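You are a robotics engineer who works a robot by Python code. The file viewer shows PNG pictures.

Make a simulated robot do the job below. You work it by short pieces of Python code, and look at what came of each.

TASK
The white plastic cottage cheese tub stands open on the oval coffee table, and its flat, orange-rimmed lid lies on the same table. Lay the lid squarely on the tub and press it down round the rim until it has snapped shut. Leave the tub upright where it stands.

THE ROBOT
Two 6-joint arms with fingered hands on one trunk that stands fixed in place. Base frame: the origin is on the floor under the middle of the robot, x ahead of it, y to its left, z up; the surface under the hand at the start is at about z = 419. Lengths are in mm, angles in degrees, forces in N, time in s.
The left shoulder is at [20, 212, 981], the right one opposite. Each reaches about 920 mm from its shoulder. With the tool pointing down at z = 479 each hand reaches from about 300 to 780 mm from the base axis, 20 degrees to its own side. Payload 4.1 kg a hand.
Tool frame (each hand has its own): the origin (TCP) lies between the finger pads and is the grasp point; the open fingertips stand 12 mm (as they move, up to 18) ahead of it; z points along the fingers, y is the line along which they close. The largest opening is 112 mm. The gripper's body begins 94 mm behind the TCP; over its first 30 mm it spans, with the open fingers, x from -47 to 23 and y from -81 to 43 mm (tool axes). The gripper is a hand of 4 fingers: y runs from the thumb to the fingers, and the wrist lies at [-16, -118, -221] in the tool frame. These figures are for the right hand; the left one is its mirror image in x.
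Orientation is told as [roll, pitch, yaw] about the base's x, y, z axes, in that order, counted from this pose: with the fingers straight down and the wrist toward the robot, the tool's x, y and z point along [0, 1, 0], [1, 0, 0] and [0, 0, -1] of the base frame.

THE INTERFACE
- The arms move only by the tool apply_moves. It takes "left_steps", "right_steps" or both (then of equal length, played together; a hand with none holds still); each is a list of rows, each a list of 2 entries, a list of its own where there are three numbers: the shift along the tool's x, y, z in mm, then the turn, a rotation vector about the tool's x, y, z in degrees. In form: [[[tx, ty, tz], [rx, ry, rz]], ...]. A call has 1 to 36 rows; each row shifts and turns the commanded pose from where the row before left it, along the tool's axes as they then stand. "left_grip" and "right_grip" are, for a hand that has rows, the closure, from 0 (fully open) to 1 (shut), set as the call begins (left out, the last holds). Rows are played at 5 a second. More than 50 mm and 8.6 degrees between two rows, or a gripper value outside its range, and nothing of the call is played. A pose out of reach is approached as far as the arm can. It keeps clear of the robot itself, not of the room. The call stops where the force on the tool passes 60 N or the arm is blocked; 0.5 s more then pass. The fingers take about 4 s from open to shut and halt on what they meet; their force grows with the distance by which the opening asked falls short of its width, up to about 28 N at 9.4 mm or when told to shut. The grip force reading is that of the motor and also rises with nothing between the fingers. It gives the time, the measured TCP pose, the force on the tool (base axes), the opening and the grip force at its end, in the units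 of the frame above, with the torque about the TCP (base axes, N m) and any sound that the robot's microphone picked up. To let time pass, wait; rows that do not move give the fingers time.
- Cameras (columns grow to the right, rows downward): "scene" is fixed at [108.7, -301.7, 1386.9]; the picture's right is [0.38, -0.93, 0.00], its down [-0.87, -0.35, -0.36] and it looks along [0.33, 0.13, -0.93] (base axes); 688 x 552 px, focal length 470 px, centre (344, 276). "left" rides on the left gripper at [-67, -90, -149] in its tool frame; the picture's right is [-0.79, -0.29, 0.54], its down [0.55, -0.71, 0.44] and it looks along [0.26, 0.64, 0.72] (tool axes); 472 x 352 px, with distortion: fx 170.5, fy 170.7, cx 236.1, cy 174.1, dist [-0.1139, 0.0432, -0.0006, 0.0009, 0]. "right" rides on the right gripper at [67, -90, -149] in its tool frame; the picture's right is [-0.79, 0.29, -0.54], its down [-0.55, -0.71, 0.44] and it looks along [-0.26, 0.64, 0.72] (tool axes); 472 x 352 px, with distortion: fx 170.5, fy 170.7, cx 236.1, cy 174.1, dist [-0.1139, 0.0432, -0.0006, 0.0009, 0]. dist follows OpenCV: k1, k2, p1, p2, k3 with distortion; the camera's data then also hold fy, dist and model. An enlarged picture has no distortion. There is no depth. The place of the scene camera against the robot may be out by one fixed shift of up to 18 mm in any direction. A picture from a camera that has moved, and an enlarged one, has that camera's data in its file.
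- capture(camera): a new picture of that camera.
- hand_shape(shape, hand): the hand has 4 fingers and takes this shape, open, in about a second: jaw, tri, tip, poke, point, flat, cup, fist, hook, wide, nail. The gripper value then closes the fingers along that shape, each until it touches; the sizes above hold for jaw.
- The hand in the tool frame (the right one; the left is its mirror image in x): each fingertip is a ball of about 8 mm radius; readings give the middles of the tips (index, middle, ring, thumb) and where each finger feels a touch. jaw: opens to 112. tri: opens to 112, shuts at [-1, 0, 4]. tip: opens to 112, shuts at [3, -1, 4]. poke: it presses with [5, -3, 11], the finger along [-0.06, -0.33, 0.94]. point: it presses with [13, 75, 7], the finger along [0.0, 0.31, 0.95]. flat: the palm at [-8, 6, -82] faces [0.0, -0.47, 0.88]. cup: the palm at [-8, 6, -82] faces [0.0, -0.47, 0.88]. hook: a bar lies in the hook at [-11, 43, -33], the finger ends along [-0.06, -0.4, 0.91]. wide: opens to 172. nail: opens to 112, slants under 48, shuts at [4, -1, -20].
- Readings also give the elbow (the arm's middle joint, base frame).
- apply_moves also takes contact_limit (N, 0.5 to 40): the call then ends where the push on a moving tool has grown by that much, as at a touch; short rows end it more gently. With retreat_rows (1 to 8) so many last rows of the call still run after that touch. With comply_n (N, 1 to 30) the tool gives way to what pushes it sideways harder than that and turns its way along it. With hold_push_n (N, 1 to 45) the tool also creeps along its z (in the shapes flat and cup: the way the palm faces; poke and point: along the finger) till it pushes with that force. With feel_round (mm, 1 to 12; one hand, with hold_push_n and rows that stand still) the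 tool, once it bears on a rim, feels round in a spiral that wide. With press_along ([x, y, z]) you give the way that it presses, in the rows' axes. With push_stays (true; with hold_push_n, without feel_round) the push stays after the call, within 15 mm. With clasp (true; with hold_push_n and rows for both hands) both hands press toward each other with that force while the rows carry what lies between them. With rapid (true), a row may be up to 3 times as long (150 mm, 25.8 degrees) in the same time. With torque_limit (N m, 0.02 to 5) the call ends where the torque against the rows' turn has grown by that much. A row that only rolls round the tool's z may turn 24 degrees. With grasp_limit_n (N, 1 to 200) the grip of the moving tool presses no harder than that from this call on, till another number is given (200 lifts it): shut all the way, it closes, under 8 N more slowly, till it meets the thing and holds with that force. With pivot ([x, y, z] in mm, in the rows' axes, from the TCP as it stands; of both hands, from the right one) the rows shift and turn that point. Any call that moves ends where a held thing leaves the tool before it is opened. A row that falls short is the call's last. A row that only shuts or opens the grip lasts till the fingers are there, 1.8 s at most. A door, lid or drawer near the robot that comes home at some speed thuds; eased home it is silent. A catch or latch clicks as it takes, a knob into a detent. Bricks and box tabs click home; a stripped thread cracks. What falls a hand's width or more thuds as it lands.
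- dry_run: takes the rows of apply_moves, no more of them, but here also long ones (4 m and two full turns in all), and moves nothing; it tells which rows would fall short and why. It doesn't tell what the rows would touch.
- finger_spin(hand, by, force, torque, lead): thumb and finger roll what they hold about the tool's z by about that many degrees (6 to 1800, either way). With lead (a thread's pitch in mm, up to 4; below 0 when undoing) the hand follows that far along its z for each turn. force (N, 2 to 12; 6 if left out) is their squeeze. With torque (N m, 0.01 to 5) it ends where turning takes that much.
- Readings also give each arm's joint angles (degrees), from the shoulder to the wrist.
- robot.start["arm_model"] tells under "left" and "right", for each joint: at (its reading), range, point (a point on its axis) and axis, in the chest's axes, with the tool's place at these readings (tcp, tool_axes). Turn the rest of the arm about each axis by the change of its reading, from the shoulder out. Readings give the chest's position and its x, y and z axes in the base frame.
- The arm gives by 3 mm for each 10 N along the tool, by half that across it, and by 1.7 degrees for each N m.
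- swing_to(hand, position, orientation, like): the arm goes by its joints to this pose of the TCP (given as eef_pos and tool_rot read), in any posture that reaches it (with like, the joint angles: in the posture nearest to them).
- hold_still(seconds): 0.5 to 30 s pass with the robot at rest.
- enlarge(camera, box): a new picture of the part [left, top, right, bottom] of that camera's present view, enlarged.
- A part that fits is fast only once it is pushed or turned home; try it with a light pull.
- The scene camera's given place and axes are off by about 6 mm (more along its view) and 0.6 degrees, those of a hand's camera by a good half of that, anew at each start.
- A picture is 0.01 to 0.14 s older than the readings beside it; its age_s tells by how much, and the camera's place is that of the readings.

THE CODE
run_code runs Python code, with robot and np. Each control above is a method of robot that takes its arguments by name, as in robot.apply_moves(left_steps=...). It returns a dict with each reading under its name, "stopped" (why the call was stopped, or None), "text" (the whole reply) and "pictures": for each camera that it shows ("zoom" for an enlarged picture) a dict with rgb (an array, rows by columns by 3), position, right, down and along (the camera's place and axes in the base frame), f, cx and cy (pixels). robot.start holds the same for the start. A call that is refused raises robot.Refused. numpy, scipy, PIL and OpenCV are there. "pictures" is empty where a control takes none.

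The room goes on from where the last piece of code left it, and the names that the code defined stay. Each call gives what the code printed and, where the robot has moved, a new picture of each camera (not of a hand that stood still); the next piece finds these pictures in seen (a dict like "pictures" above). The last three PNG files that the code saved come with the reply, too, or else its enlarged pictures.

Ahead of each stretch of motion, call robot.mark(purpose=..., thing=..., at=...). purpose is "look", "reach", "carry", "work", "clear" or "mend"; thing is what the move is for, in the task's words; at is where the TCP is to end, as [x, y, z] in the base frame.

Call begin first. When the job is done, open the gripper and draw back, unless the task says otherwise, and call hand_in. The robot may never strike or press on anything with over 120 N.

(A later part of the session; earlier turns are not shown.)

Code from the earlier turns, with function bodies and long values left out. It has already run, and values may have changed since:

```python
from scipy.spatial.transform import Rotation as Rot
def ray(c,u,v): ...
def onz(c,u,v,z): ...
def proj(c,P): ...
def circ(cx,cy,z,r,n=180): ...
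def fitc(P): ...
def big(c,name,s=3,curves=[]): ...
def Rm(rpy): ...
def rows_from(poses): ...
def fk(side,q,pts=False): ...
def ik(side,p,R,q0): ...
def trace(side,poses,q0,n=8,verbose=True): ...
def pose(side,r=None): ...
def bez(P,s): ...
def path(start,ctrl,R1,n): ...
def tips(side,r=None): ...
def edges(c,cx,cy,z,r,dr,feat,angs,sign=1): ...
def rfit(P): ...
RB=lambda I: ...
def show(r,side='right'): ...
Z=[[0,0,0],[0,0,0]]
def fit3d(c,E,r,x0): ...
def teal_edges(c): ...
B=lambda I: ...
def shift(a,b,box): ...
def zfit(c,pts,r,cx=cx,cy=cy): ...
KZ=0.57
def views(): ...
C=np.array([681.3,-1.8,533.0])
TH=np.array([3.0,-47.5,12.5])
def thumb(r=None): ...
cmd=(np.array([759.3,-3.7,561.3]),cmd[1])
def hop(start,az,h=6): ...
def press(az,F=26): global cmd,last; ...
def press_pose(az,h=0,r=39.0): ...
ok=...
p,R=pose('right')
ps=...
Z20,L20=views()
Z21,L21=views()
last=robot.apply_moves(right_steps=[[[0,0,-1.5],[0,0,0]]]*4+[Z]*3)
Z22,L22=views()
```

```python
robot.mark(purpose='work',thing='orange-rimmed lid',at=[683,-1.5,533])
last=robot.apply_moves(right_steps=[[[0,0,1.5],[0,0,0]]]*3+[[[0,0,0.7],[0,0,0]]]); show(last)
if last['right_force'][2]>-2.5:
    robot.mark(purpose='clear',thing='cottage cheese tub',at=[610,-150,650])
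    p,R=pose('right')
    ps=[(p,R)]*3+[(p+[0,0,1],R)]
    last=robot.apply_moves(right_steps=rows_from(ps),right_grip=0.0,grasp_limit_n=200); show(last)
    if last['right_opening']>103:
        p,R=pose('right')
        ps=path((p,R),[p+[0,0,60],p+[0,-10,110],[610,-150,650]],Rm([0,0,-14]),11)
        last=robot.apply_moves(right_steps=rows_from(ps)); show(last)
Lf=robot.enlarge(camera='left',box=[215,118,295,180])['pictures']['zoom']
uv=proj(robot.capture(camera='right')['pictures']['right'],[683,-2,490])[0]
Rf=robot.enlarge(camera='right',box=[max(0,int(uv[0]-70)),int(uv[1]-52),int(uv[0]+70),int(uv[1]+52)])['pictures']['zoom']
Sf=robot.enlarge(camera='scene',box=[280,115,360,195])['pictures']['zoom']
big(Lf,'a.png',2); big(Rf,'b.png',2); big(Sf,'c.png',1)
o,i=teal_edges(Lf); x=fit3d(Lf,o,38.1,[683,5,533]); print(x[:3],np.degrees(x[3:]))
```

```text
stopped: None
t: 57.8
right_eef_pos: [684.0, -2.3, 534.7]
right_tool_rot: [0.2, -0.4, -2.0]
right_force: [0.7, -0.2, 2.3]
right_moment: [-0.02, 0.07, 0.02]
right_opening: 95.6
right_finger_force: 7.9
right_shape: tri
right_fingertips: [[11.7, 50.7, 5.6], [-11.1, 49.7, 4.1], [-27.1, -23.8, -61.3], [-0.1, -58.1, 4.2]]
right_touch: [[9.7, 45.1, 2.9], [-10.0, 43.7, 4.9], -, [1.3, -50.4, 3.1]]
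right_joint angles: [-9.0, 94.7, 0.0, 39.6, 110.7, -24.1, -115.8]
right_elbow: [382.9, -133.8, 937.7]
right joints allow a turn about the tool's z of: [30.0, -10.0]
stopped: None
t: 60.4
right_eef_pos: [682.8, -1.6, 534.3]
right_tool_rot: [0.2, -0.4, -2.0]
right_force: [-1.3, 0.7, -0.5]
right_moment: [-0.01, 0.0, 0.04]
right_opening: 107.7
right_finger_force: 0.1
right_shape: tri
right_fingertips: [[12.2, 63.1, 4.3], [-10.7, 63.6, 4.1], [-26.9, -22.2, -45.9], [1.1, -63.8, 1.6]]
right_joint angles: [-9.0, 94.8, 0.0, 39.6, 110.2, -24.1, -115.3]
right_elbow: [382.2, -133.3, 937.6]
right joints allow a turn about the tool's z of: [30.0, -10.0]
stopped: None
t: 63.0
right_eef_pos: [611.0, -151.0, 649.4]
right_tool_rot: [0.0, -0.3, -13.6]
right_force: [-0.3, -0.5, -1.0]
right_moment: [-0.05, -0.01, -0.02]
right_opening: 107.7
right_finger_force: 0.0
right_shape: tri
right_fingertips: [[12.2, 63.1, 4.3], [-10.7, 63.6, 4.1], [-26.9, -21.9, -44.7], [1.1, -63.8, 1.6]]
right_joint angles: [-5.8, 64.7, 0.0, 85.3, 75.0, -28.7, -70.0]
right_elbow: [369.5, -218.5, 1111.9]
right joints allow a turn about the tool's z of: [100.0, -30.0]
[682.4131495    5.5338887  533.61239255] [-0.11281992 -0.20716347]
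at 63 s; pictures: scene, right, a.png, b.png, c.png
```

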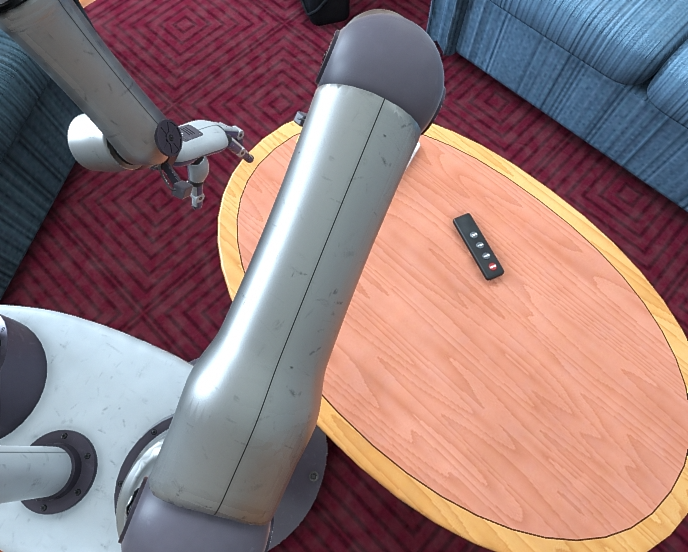

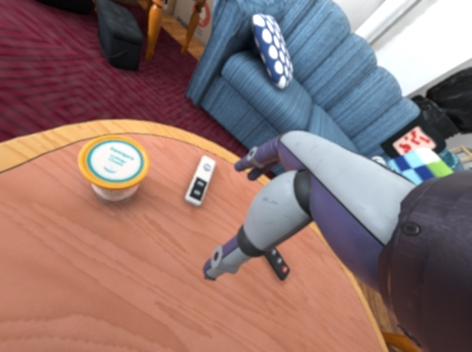

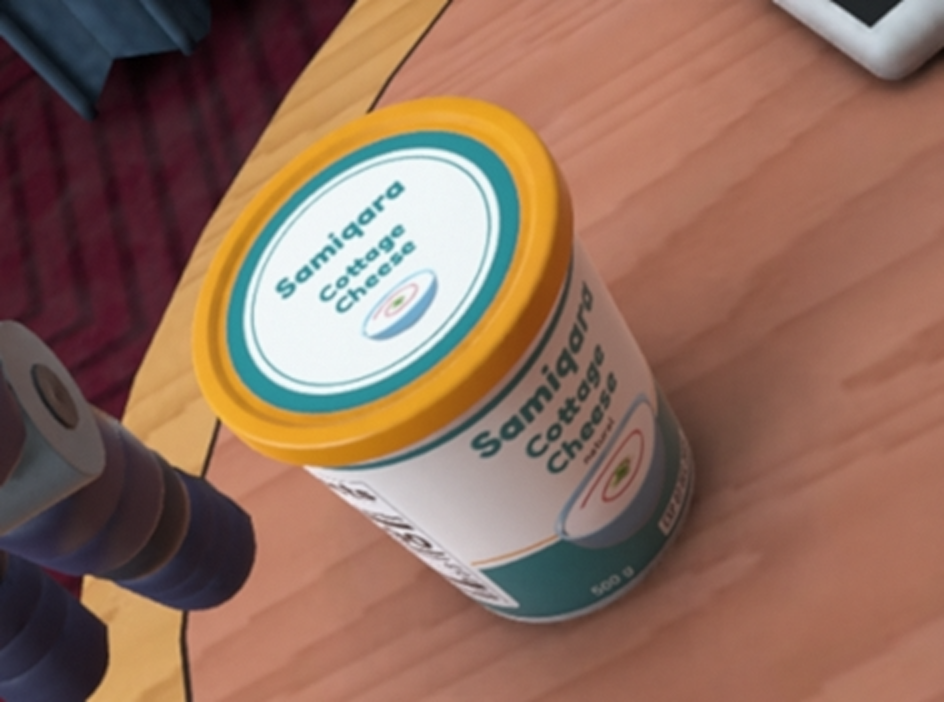

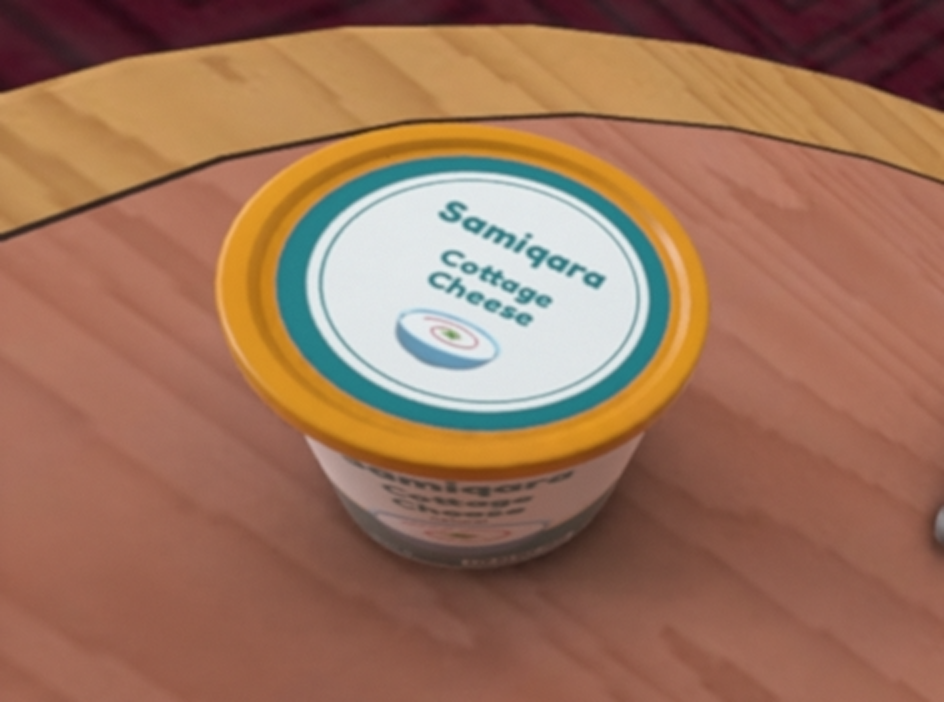

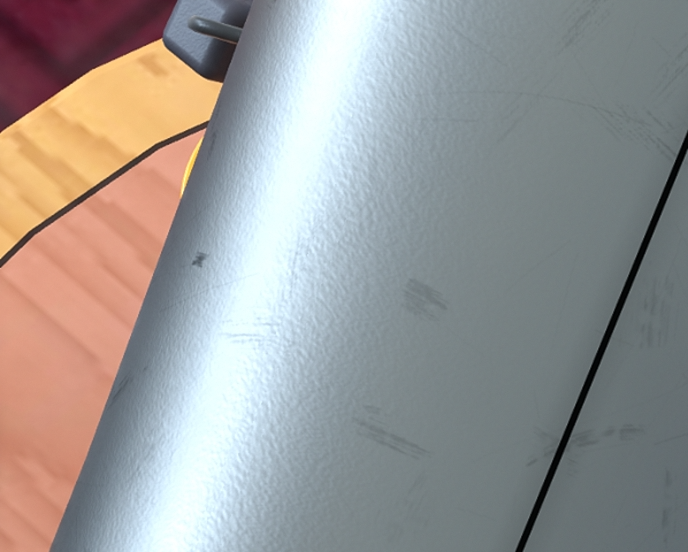

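Request:
hand_in()

```text
Handed in.
```

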